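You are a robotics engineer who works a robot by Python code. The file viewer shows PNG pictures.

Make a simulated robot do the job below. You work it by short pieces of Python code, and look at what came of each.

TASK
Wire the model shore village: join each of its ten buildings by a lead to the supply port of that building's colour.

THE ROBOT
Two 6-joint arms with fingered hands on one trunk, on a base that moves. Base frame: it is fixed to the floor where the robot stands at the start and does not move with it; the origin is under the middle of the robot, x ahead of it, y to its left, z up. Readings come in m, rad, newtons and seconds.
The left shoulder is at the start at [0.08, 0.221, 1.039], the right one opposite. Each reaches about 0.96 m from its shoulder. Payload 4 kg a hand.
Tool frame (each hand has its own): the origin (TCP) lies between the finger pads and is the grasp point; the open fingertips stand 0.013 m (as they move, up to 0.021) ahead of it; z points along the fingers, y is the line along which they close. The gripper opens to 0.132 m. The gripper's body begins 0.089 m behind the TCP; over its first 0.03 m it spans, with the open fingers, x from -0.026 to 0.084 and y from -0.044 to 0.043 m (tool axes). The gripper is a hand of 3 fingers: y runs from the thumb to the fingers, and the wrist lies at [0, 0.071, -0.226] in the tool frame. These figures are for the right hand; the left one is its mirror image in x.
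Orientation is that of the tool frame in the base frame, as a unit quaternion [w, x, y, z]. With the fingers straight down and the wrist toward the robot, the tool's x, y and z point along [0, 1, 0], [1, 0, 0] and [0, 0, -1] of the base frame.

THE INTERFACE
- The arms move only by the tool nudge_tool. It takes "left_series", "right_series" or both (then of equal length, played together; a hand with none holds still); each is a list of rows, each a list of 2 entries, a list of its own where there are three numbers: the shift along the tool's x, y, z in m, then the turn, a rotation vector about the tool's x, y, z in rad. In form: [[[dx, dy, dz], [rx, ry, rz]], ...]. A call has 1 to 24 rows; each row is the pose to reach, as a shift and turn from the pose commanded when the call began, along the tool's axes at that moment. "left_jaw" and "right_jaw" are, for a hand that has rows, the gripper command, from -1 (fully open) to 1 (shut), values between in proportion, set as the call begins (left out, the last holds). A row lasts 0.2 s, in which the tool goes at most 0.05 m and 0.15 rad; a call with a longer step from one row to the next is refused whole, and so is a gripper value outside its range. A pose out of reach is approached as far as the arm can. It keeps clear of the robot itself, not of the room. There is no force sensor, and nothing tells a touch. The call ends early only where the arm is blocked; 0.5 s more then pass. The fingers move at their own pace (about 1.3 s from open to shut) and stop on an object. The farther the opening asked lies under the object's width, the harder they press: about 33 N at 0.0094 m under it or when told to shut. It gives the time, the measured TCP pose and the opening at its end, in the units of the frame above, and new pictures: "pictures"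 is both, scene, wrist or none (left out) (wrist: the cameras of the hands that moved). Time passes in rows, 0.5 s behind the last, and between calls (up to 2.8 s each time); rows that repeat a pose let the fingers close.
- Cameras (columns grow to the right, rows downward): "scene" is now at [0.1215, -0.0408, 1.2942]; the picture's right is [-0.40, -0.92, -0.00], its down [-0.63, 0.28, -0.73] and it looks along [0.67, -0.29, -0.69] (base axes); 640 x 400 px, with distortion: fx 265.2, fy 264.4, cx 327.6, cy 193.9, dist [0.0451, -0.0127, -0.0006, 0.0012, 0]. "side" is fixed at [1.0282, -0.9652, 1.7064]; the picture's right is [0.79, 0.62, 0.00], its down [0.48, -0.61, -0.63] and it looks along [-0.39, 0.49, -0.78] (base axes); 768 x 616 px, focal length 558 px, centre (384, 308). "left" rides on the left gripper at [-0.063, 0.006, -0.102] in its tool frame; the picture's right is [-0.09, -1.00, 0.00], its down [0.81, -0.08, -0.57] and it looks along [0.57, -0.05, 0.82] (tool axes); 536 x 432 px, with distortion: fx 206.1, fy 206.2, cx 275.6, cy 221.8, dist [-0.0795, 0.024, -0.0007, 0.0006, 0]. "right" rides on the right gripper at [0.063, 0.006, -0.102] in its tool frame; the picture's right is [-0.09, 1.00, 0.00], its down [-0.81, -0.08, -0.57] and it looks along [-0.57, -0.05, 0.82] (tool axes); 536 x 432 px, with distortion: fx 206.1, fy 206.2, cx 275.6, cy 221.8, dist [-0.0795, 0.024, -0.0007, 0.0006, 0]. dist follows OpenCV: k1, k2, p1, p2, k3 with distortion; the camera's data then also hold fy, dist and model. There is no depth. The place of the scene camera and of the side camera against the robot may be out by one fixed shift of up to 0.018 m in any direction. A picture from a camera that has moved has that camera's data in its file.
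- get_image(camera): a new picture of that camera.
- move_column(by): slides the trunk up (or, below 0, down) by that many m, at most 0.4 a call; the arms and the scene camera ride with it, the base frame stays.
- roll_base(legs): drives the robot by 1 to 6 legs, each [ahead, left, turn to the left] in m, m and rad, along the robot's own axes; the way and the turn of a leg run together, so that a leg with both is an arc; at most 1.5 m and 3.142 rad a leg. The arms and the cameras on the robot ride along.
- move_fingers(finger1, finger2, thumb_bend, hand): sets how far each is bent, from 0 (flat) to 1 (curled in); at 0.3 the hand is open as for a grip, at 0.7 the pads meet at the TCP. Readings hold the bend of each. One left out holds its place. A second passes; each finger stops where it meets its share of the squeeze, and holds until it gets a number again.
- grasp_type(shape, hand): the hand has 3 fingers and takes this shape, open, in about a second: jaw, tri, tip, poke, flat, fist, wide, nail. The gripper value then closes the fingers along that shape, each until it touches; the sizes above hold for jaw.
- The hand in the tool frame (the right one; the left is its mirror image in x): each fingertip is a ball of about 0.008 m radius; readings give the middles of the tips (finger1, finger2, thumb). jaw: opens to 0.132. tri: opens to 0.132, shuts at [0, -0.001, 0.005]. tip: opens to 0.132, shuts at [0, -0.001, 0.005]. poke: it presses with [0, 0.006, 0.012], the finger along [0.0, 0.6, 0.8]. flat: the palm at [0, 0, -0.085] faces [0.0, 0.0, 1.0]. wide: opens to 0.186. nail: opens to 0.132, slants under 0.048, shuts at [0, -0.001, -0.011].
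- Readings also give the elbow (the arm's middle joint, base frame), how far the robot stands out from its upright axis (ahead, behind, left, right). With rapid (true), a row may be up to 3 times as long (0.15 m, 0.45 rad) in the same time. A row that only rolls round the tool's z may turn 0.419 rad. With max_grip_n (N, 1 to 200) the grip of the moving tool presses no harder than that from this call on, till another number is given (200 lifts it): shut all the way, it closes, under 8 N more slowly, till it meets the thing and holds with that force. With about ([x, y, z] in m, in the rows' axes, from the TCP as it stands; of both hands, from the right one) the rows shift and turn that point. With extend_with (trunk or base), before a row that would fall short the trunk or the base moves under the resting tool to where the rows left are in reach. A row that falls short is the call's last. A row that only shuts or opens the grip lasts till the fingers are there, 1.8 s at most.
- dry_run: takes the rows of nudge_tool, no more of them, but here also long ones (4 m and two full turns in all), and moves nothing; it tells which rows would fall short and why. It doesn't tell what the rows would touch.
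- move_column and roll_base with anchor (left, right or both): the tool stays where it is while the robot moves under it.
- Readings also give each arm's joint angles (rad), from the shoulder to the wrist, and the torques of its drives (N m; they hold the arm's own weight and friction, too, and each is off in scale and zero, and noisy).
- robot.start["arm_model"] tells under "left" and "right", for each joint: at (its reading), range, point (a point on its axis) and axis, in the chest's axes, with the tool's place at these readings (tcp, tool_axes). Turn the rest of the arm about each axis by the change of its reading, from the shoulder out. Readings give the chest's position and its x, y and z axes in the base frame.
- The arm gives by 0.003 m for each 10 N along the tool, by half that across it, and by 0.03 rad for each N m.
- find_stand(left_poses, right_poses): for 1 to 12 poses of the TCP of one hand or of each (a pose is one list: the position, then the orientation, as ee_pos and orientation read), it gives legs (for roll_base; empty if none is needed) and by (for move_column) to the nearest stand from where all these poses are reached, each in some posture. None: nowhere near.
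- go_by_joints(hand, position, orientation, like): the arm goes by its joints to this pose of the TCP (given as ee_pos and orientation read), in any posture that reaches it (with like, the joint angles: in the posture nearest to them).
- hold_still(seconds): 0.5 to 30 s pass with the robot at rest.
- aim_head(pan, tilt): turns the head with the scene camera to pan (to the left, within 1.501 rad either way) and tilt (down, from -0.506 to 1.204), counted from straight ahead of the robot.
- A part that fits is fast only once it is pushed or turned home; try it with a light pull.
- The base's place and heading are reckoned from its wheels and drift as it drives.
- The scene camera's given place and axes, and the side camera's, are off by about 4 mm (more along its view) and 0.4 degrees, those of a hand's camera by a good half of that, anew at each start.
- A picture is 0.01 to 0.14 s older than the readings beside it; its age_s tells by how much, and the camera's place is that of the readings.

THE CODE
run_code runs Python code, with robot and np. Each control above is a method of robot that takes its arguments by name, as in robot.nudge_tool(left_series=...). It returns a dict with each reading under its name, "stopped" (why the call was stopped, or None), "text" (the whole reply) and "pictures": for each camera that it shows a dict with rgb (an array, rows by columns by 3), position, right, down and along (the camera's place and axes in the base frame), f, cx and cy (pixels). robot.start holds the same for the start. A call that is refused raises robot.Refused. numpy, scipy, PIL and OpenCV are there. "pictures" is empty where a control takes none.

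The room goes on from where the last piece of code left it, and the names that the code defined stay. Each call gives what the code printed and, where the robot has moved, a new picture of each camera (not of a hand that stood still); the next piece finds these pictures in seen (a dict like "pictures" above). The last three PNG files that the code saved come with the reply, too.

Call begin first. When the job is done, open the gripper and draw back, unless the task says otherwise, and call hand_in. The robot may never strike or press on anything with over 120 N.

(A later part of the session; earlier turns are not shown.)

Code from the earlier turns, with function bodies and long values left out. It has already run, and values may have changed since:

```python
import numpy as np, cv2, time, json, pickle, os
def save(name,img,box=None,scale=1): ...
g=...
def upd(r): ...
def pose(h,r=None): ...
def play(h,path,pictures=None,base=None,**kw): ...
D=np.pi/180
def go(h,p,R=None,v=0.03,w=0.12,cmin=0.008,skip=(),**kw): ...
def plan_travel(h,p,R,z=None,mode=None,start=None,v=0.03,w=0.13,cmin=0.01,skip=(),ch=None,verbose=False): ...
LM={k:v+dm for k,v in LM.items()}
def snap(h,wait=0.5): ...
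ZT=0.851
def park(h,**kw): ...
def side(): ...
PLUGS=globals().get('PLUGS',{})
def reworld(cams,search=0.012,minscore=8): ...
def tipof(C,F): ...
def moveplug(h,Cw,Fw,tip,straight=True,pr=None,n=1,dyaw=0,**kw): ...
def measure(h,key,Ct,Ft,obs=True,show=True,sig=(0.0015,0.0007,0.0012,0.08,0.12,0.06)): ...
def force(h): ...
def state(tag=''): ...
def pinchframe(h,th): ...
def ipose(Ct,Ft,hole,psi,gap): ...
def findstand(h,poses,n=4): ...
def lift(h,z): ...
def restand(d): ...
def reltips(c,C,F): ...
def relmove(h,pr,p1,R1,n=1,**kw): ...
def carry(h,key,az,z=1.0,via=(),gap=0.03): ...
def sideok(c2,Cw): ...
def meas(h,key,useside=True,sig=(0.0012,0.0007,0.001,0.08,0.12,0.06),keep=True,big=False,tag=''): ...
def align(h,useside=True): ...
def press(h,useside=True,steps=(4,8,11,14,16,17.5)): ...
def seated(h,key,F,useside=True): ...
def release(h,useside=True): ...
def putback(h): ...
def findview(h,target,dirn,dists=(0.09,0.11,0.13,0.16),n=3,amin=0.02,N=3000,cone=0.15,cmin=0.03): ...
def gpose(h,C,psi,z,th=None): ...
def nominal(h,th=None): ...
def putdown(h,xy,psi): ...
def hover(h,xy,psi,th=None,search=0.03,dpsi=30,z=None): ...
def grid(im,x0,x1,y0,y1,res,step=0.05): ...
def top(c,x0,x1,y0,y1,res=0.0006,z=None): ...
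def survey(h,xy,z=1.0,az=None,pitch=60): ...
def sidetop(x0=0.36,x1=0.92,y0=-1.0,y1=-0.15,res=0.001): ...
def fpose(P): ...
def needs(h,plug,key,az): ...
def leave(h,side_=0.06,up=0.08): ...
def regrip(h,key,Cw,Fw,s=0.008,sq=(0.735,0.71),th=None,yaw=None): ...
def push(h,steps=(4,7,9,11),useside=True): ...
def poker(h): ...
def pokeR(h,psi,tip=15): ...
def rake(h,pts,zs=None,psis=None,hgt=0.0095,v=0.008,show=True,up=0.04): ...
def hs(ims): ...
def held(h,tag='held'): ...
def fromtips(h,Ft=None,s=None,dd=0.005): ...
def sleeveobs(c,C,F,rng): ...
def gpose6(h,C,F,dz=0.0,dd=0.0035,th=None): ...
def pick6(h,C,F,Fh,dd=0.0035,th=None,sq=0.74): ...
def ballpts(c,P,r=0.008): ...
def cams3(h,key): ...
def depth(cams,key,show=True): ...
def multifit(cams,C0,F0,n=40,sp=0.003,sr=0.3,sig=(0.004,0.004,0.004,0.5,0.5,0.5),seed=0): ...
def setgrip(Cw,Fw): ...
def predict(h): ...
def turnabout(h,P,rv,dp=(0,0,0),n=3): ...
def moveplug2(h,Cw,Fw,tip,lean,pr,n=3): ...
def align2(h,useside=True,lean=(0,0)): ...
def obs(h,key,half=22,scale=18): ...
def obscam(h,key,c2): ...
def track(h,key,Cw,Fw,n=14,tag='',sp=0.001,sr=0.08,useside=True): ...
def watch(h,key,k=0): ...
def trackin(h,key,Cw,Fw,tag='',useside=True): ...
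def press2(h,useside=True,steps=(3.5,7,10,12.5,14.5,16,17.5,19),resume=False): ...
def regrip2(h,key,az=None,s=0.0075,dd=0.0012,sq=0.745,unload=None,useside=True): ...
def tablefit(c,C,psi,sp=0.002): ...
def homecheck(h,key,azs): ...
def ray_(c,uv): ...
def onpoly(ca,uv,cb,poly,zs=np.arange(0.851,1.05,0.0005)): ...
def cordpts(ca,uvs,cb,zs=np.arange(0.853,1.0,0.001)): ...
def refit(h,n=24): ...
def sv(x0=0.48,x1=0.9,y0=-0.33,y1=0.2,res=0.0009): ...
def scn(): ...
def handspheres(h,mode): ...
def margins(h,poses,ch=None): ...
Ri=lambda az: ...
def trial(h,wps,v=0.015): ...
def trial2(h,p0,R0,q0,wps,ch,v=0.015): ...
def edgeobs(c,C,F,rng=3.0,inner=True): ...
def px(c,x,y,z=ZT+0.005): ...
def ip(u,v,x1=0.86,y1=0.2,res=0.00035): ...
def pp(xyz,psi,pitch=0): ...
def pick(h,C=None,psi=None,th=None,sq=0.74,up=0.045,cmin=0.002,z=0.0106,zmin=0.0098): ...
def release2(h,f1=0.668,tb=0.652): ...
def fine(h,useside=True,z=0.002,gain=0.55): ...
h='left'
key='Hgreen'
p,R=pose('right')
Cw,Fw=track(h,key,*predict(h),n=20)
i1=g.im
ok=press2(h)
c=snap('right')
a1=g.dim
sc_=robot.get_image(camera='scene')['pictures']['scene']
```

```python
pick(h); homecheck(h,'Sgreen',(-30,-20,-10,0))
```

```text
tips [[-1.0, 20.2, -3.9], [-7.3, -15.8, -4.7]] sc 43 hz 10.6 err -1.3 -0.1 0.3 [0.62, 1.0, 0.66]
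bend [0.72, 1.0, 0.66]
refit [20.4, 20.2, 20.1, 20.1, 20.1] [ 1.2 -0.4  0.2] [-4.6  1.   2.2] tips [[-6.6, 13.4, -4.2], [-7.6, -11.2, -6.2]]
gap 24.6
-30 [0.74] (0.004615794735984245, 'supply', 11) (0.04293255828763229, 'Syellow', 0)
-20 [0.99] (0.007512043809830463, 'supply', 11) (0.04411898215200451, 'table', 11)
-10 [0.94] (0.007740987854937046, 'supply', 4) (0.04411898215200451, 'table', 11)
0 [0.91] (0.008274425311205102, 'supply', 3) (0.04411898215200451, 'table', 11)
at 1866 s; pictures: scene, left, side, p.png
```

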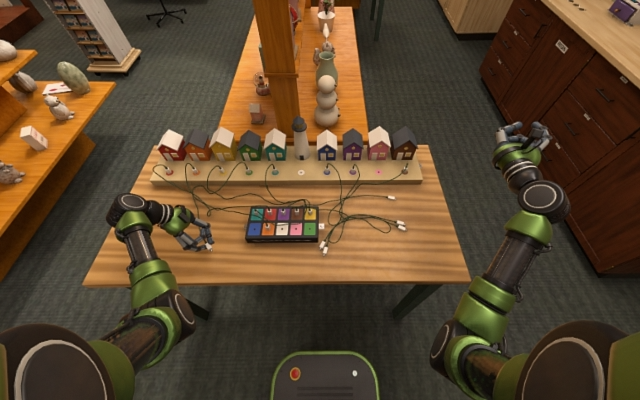

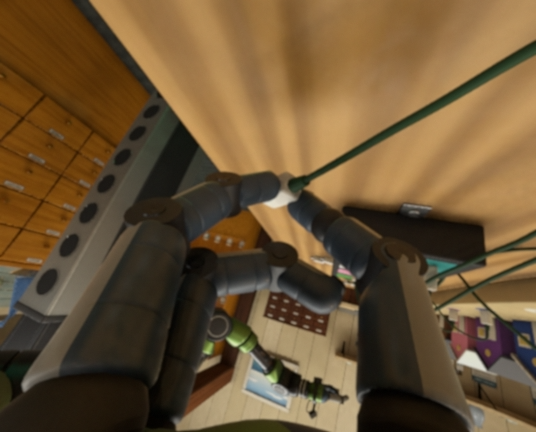

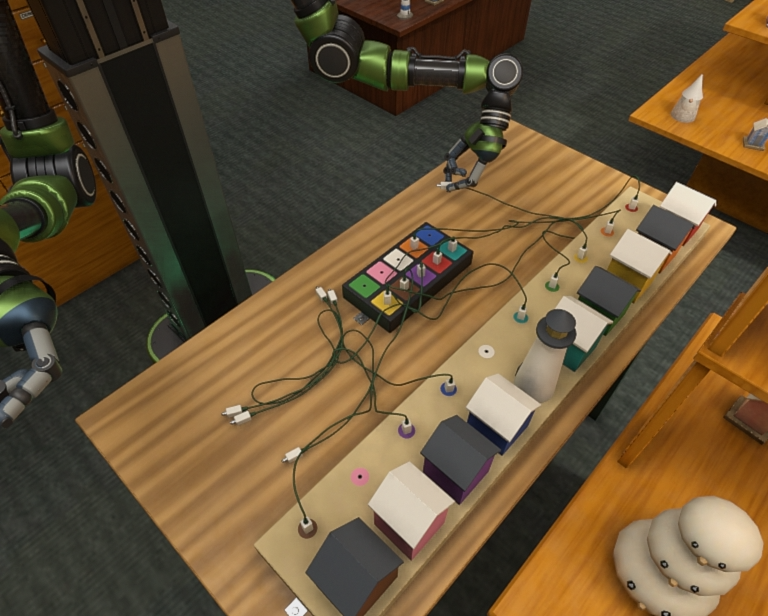

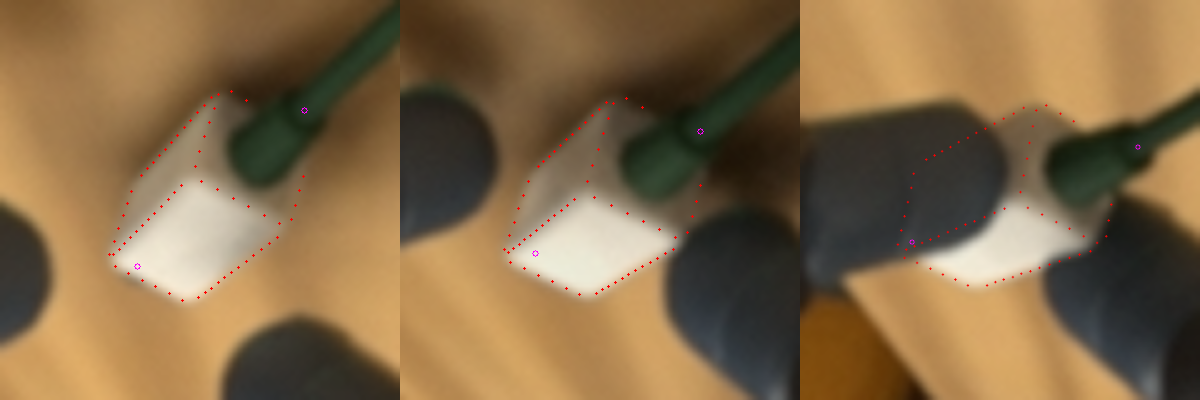

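```python
key='Sgreen'; az=-15*D; g.key=key; g.az=az; zs=LM[key][2]
def scn(box=(140,140,340,270),scale=5,name='r.png'):
    save(name,robot.get_image(camera='scene')['pictures']['scene']['rgb'],box=box,scale=scale)
p,R=ipose(g.Ct,g.Ft,np.array([0.60,-0.17,zs]),0*D,0.07)
path,k=plan_travel(h,p,R,z=0.96,v=0.02); print([(c['m'],c['c']) for c in k] if path is None else (k['m'],k['c'],len(path),k['q'].round(2)))
assert path and len(path)<30
play(h,path)
go(h,*ipose(g.Ct,g.Ft,np.array([0.635,-0.31,zs]),-10*D,0.08),v=0.012)
scn(); save('v2.png',side()['rgb'],box=(380,150,660,340),scale=4)
```

```text
(0.267, (0.0633, 'table', 14), 17, array([ 0.68, -0.13,  0.  ,  1.74,  1.46, -1.39,  0.95]))
at 1873 s; pictures: scene, left, side, r.png, v2.png
```

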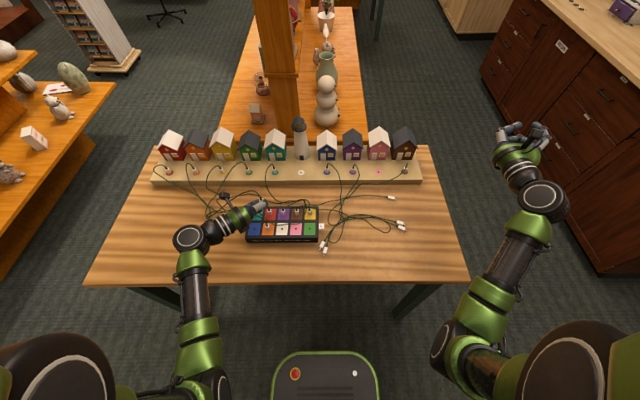

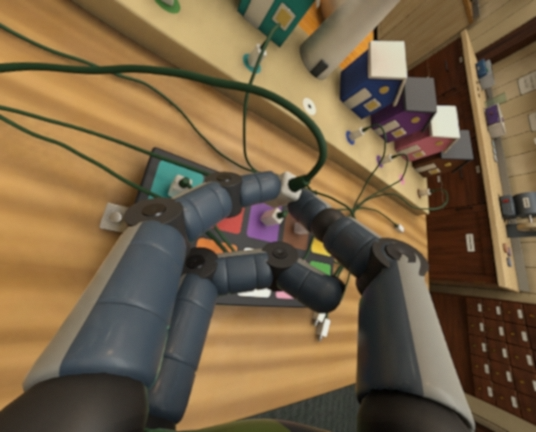

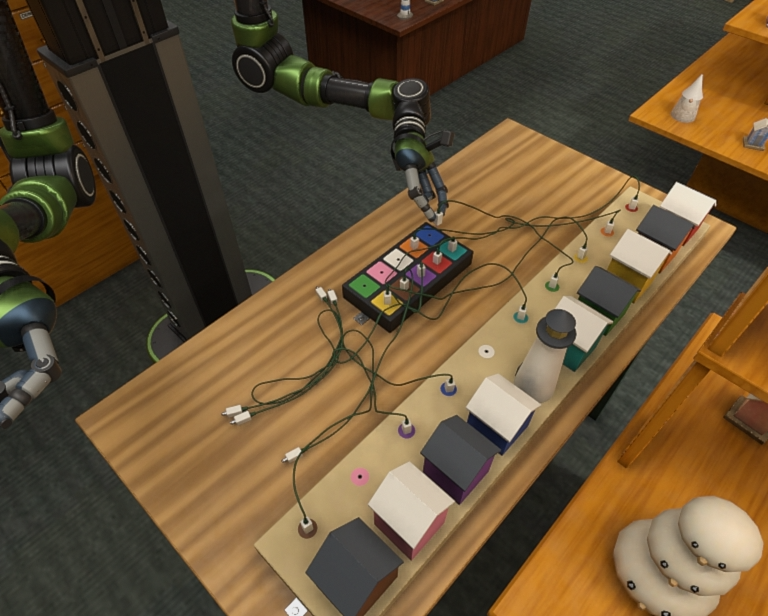

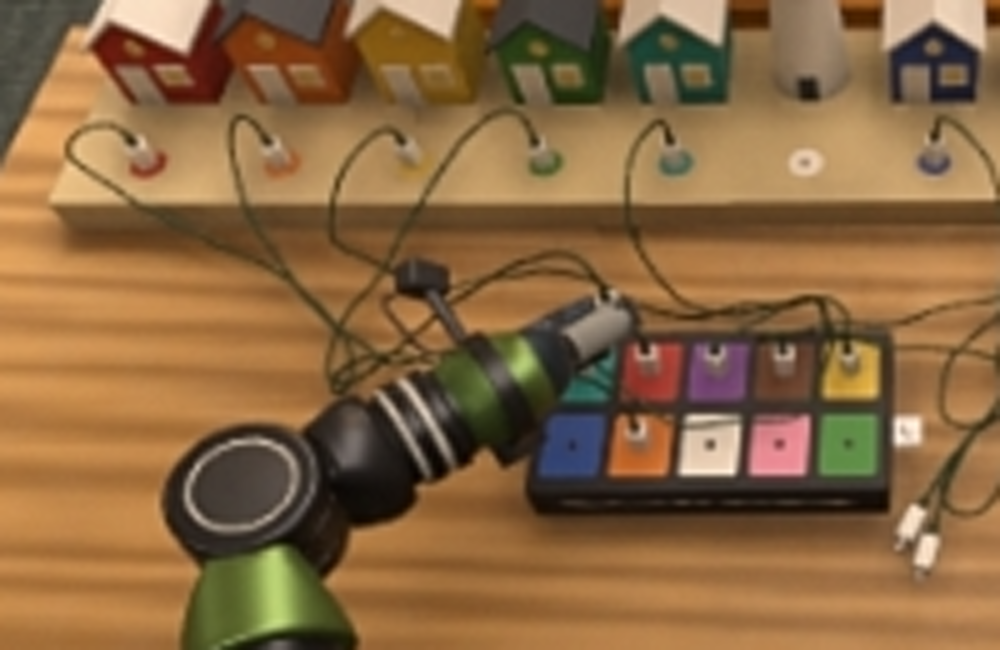

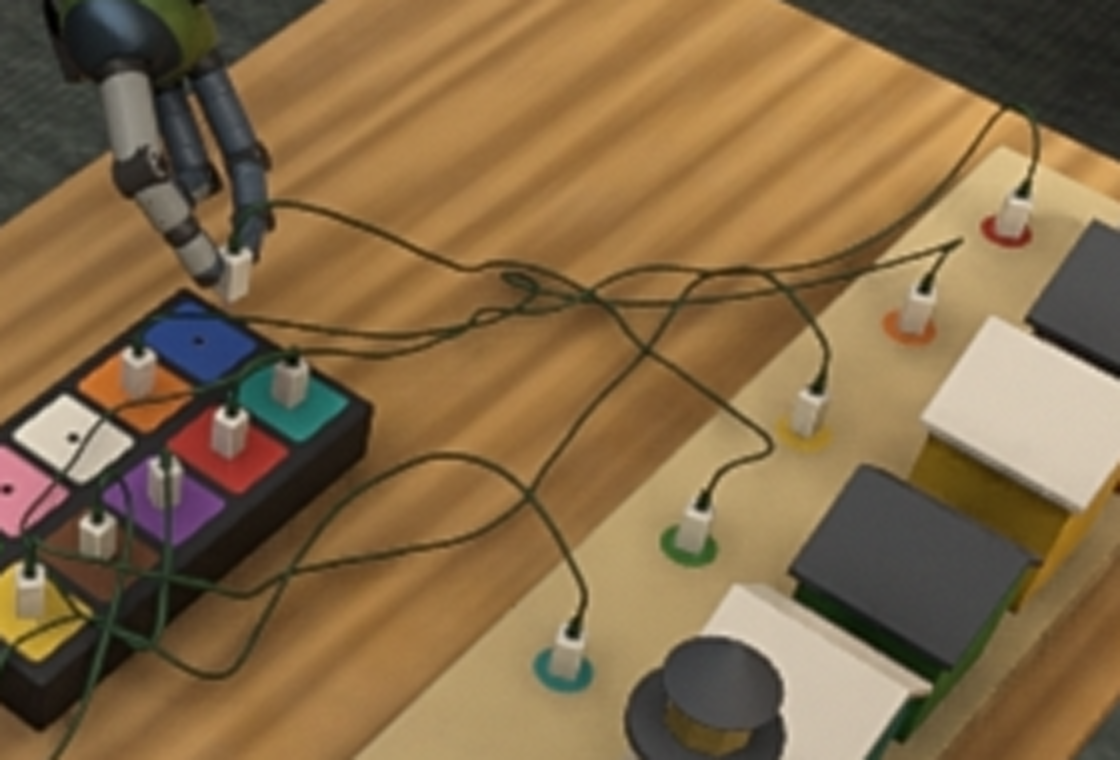

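```python
go(h,*ipose(g.Ct,g.Ft,np.array([0.61,-0.385,zs]),az,0.07),v=0.01); i1=side()['rgb']
go(h,*ipose(g.Ct,g.Ft,np.array([0.58,-0.435,zs]),az,0.055),v=0.008)
scn(); save('v2.png',side()['rgb'],box=(350,150,660,340),scale=4)
```

```text
at 1878 s; pictures: scene, left, side, r.png, v2.png
```

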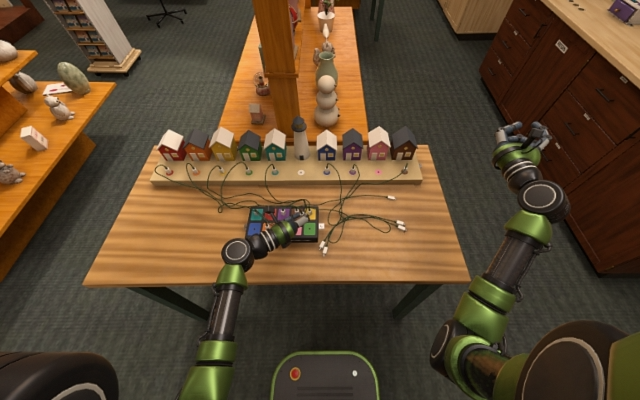

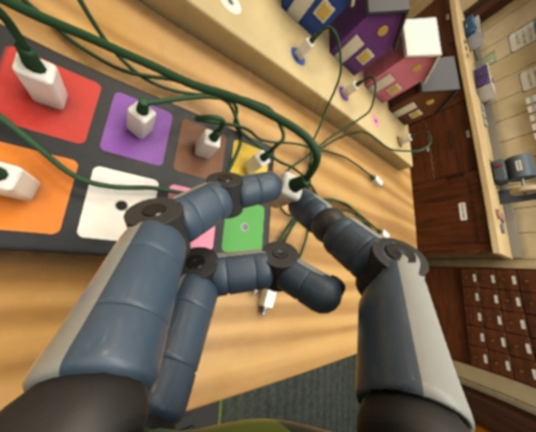

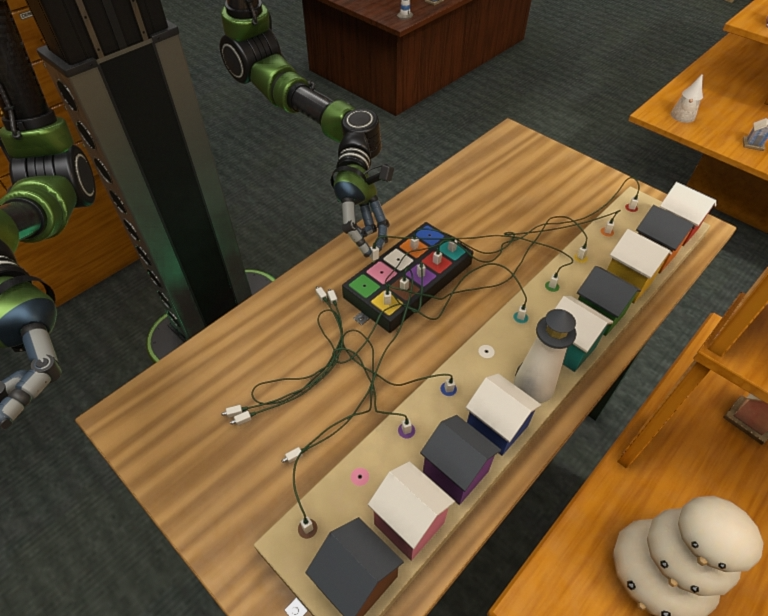

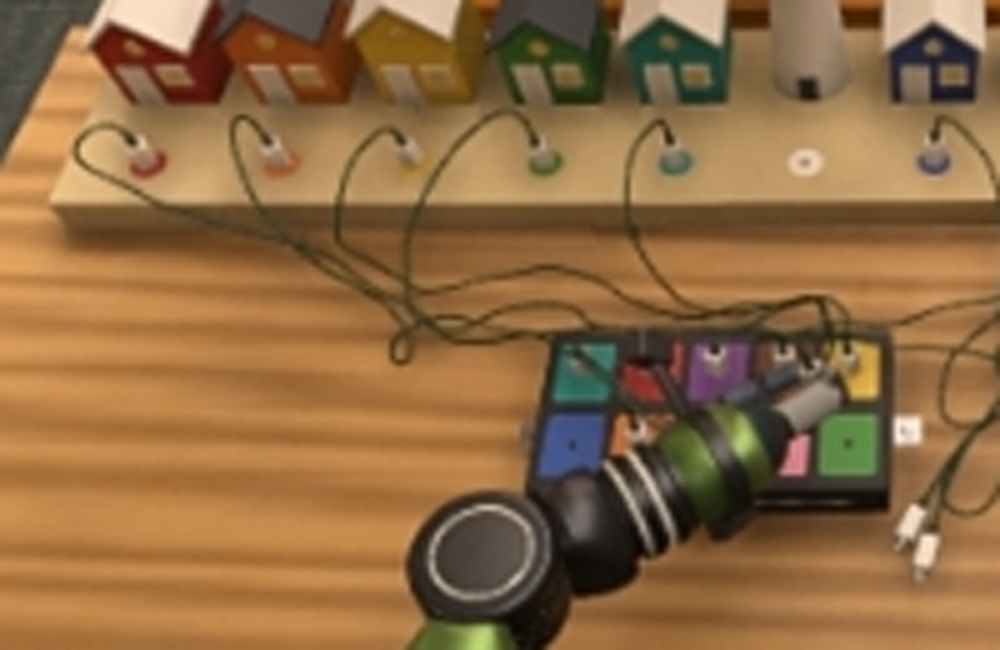

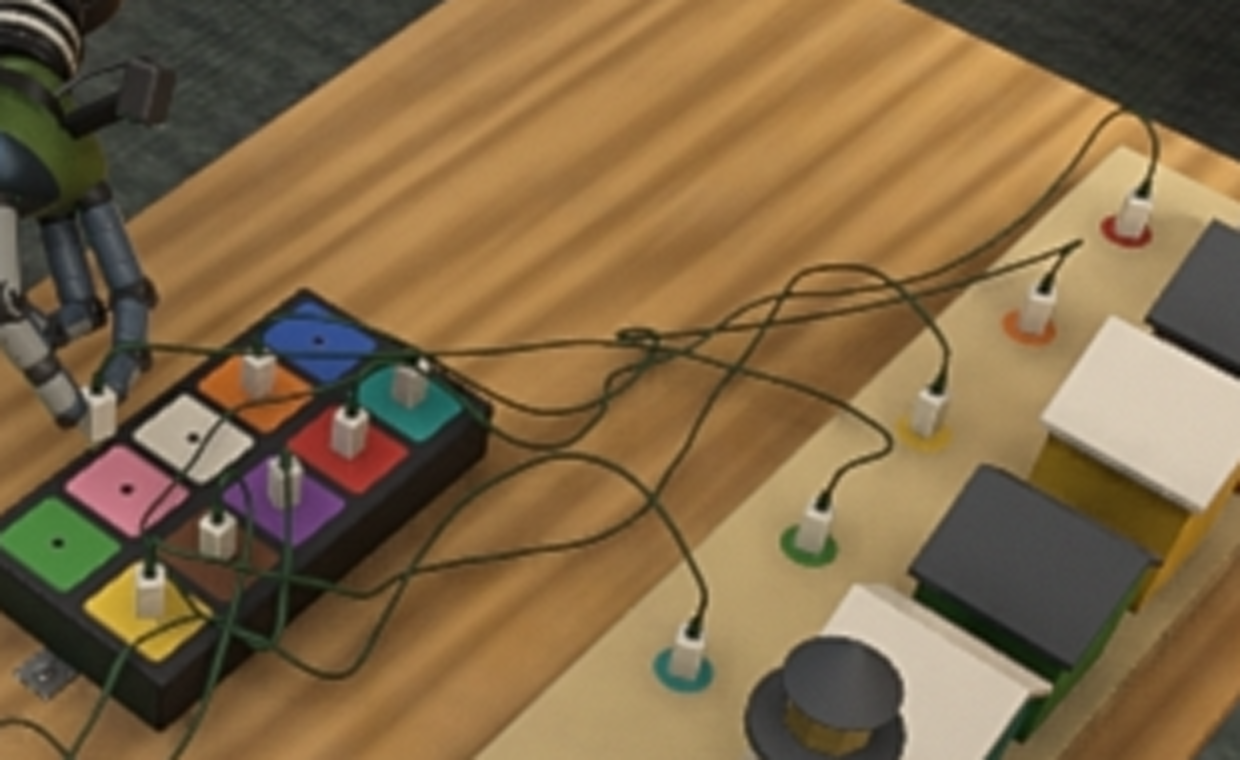

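```python
go(h,*ipose(g.Ct,g.Ft,LM[key],az,0.03),v=0.008); g.useobs=False; align2(h)
```

```text
reg 132 [ 0.6 -0.1 -0. ] own [ 1.8 -0.9 29.6] [-0.9  0.2] rms 1.02 d [-0.3 -0.3  0.3] [-4.  1.  0.] tq [7.8 8.8]
 sc 39 [22, 31] n14 tip [-0.  -0.4 13.7] lean [ 0.1 -2.5] tips [[-5.7, 11.8, -3.9], [-6.9, -12.8, -5.0]] hz 42.0 gap 24.7 tq [8.2 9.3]
 sc 40 [21, 32] n12 tip [-0.7  1.1  4. ] lean [-0.7  1.6] tips [[-5.4, 11.9, -3.9], [-7.2, -12.7, -5.1]] hz 32.4 gap 24.7 tq [8.1 9.4]
 sc 40 [22, 32] n12 tip [-0.9  0.4  2.2] lean [-0.9  1.3] tips [[-5.4, 11.9, -3.7], [-7.0, -12.7, -5.0]] hz 30.5 gap 24.7 tq [8.1 8.9]
 sc 38 [22, 32] n13 tip [0.6 0.1 2.8] lean [0.4 0.5] tips [[-5.6, 11.5, -4.2], [-7.1, -13.1, -4.3]] hz 31.1 gap 24.7 tq [7.6 9.5]
clear at home (0.00794748705291638, 'supply', 4)
at 1886 s; pictures: scene, left, side, m.png
```

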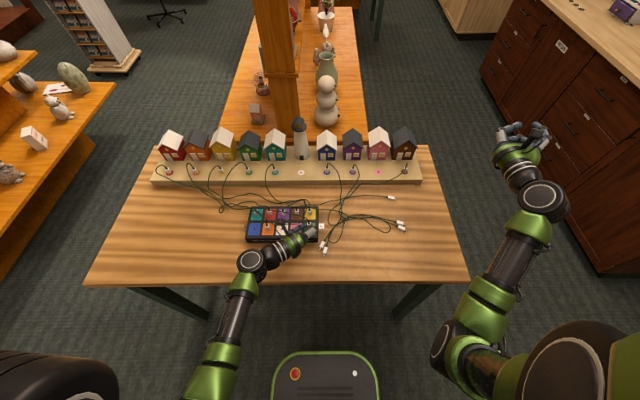

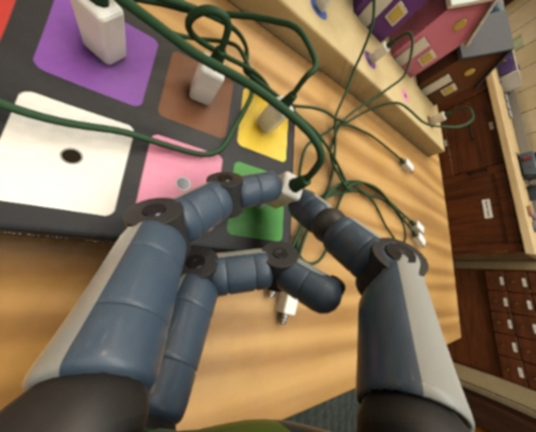

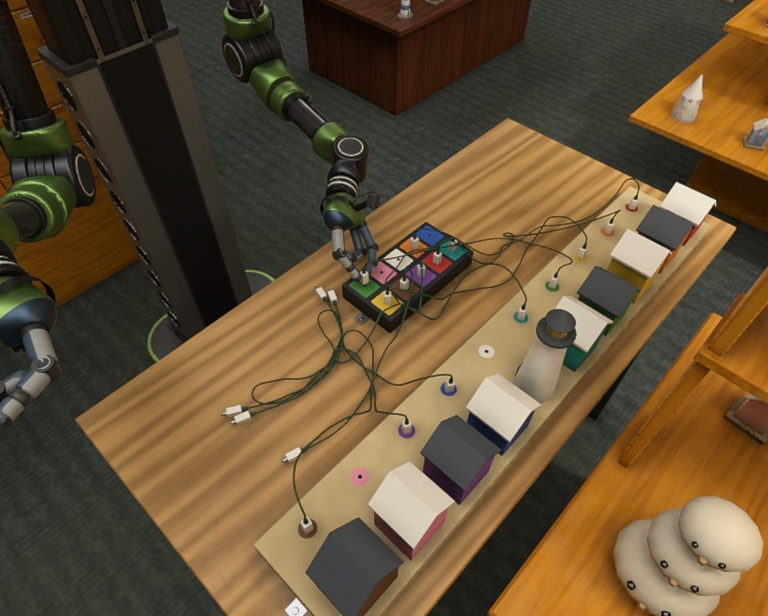

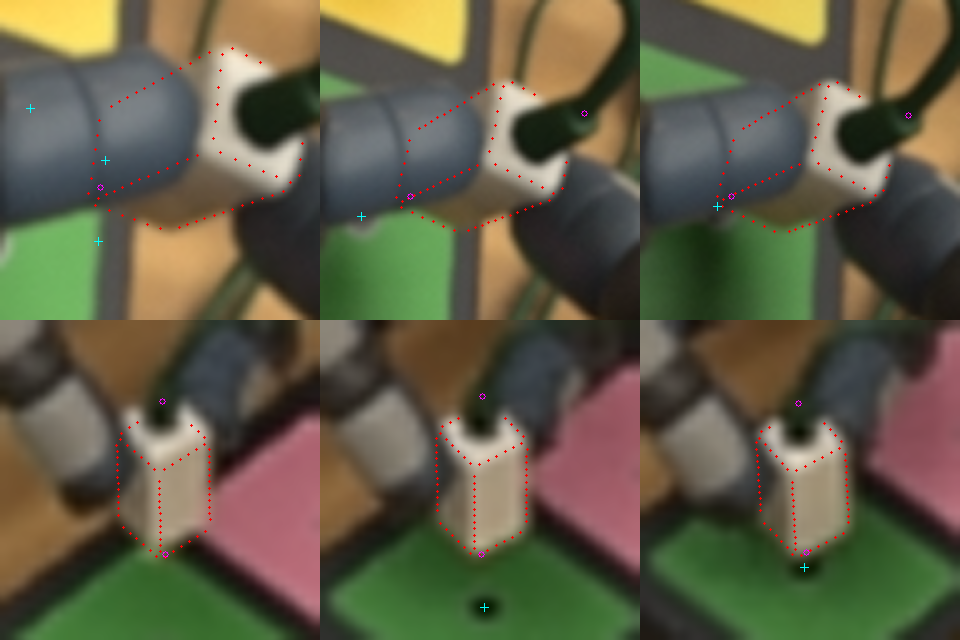

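```python
g.err=g.err*[0.6,0.6,1]; ok=press2(h); print(ok,g.r[h+'_bend'])
```

```text
3.5 sc 36 n6 tip [-0.1  0.1 -2.9] lean [-2.1 -3.2] yaw -20 tips [[-5.8, 11.7, -3.3], [-5.5, -12.4, -4.7]] hz 24.8 gap 24.1 tq [6.5 7.6]
 7.0 sc 34 n6 tip [-0.3  0.2 -4.3] lean [-0.6 -3.8] yaw -21 tips [[-5.5, 11.7, -3.4], [-5.3, -12.5, -4.4]] hz 23.0 gap 24.1 tq [5.  5.2]
10.0 sc 35 n6 tip [-0.2  0.1 -5.4] lean [ 1.6 -2.2] yaw -18 tips [[-4.4, 12.4, -4.2], [-4.4, -12.0, -2.9]] hz 20.8 gap 24.4 tq [5.3 7. ]
12.5 sc 35 n3 tip [ 0.   0.1 -8.4] lean [ 1.9 -3.2] yaw -20 tips [[-4.1, 12.2, -3.2], [-3.6, -12.5, -3.8]] hz 17.3 gap 24.7 tq [6.1 7. ]
True [0.72, 1.0, 0.65]
at 1892 s; pictures: scene, left, side, m.png
```

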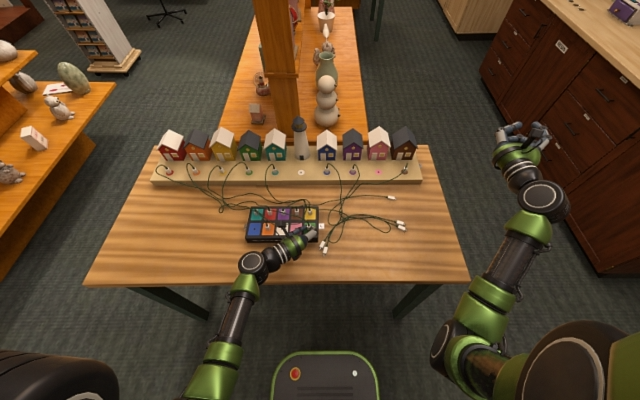

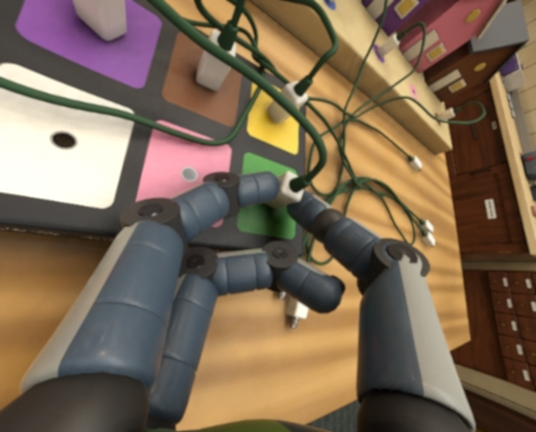

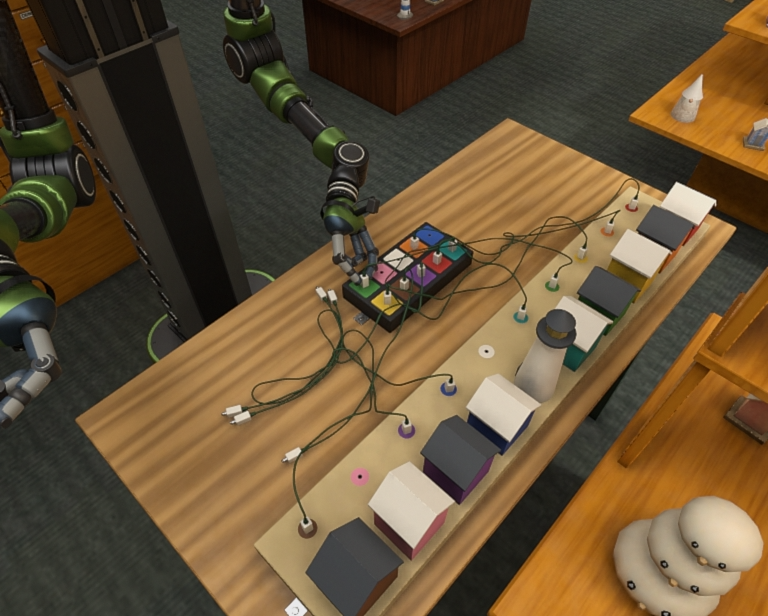

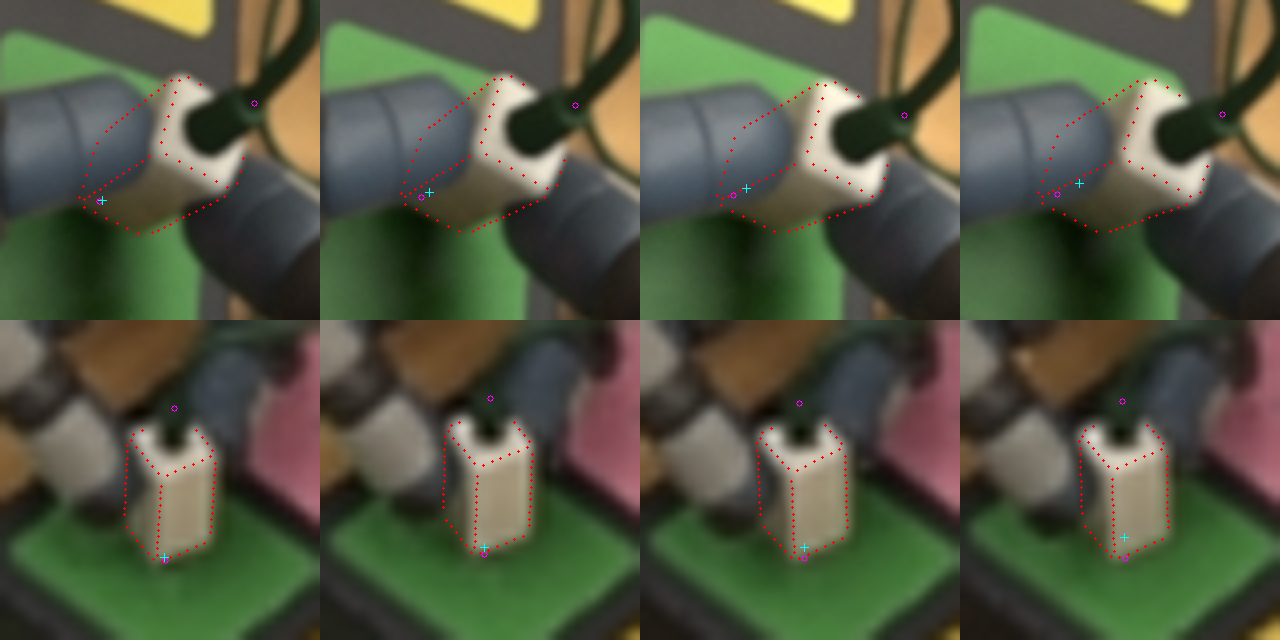

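```python
ok=press2(h,resume=True,steps=(14.5,)); release2(h); go(h,pose(h)[0]+[-0.03,0,0.06],v=0.015,cmin=0.003); park(h)
h='right'; c=survey(h,(0.56,-0.55),1.02,pitch=58); reworld([c],0.004); cA=c
save('v1.png',top(c,0.46,0.86,-0.86,-0.36,0.0005,ZT+0.012)); save('v2.png',sv(0.45,0.9,-0.92,-0.22,0.0007))
```

```text
14.5 sc 33 n6 tip [-0.2  0.1 -8.5] lean [ 0.4 -2.5] yaw -19 tips [[-4.0, 12.6, -3.1], [-3.6, -12.1, -4.5]] hz 17.2 gap 24.7 tq [4.8 4.5]
gap 32.8 [0.67, 1.0, 0.66]
seated Sgreen tip [-0.9 -0.2 -8.5] lean [-2.2 -4. ] rms 0.98 reg 126
reworld 2 [-0.6  0.3 -0.1] res mm 0.1 0.0
at 1909 s; pictures: scene, right, left, side, s.png, v1.png, v2.png
```

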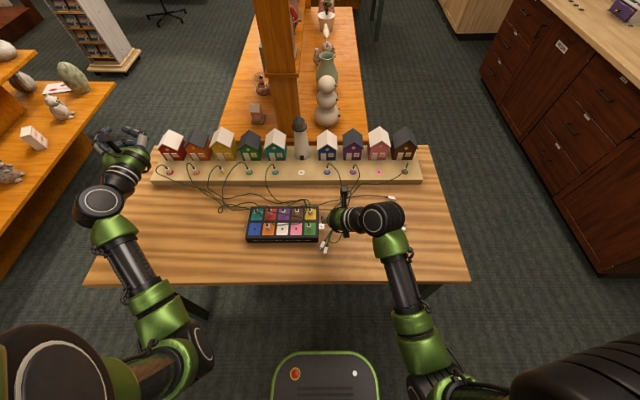

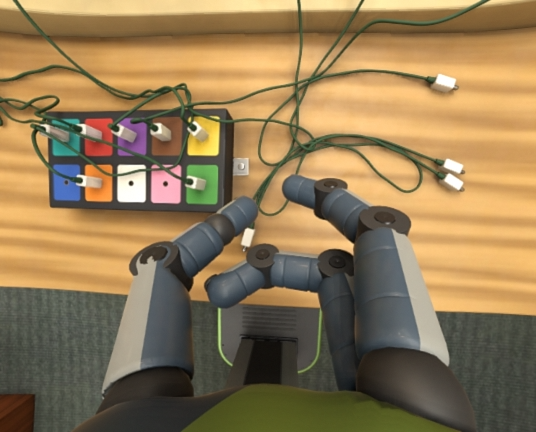

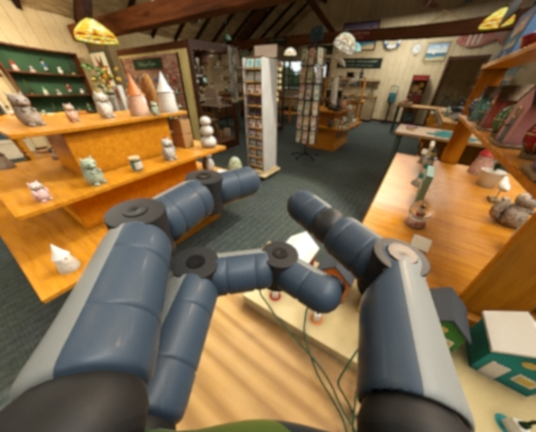

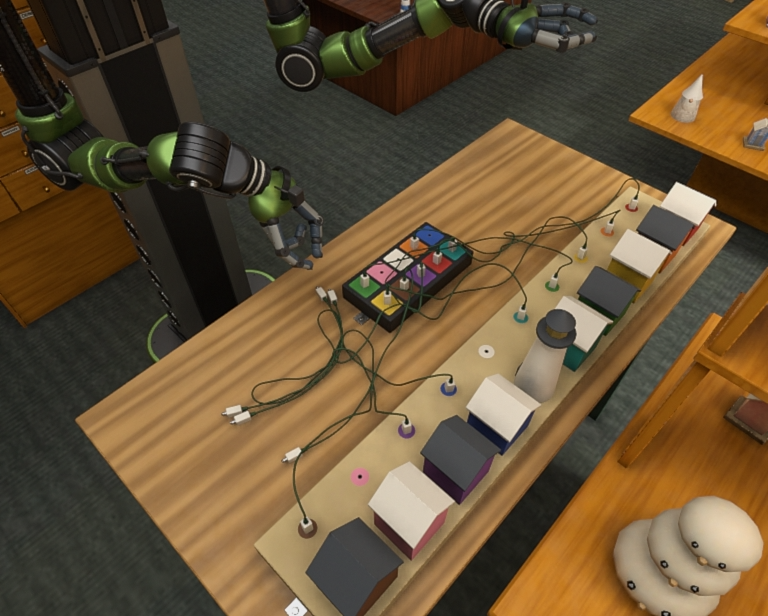

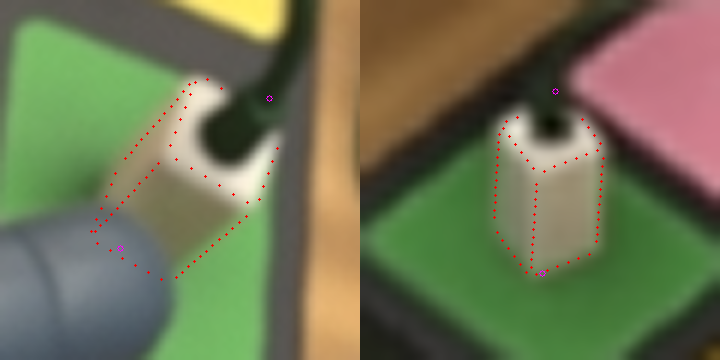

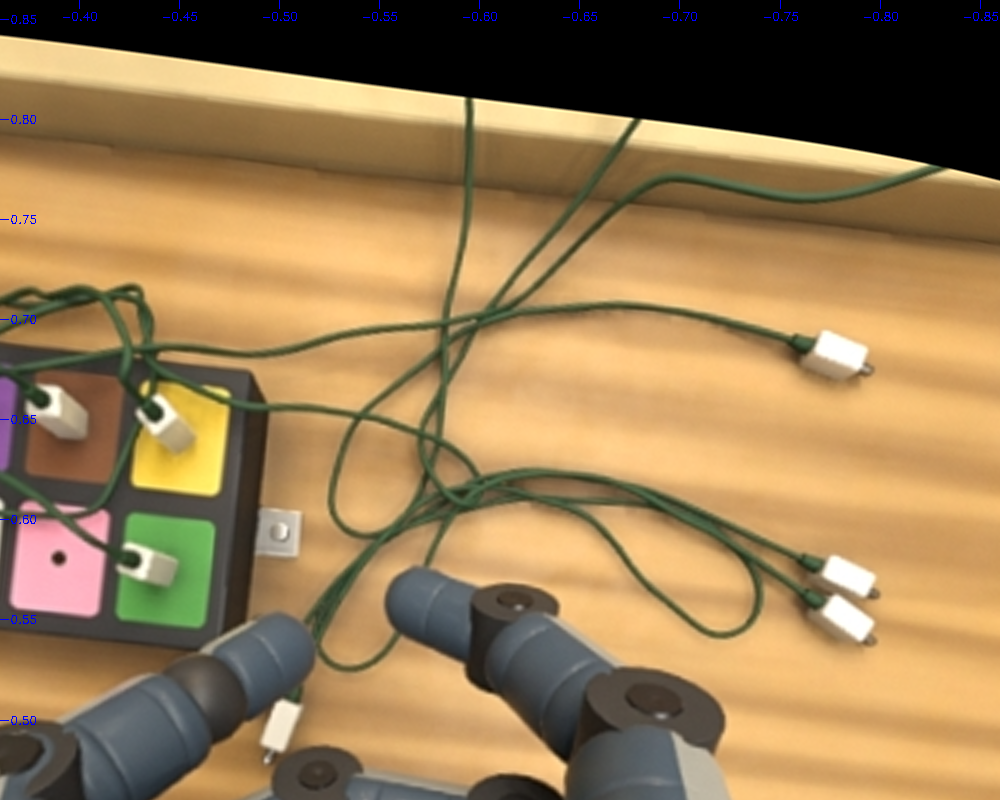

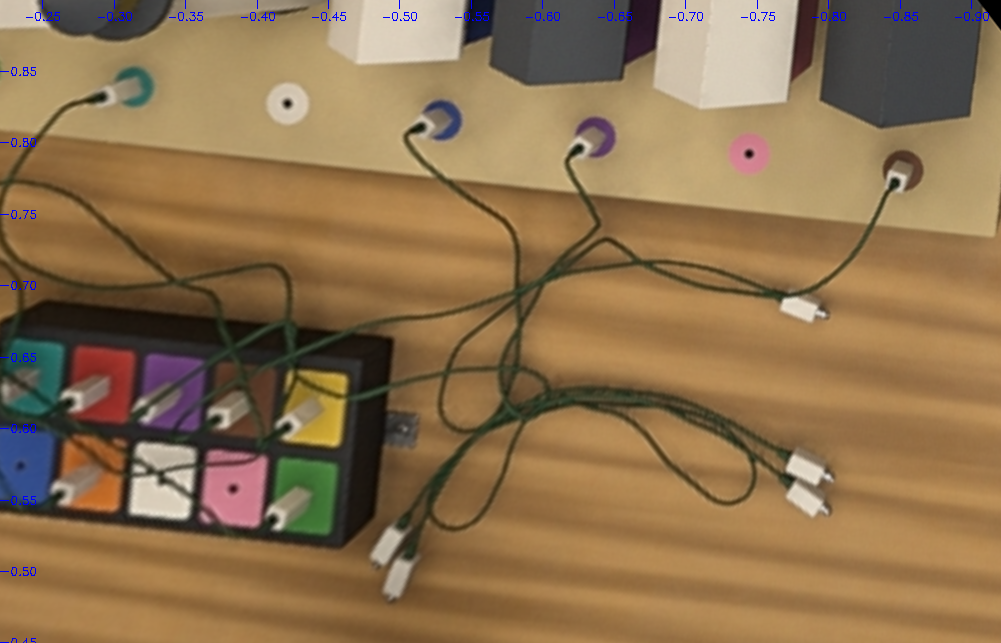

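```python
V=[]
for xy,z,a_,pt in (((0.575,-0.585),0.955,0,58),((0.57,-0.61),0.955,35,50),((0.57,-0.56),0.955,-35,50)):
    try: V.append(survey(h,xy,z,az=a_,pitch=pt))
    except RuntimeError as e: print(e)
for i,c in enumerate(V): save('v%d.png'%(i+1),top(c,0.55,0.74,-0.68,-0.49,0.00018,ZT+0.014)); print(c['position'])
```

```text
[ 0.5462 -0.5964  1.0759]
[ 0.5383 -0.6427  1.0746]
[ 0.5275 -0.5402  1.0739]
at 1916 s; pictures: scene, right, side, v1.png, v2.png, v3.png
```

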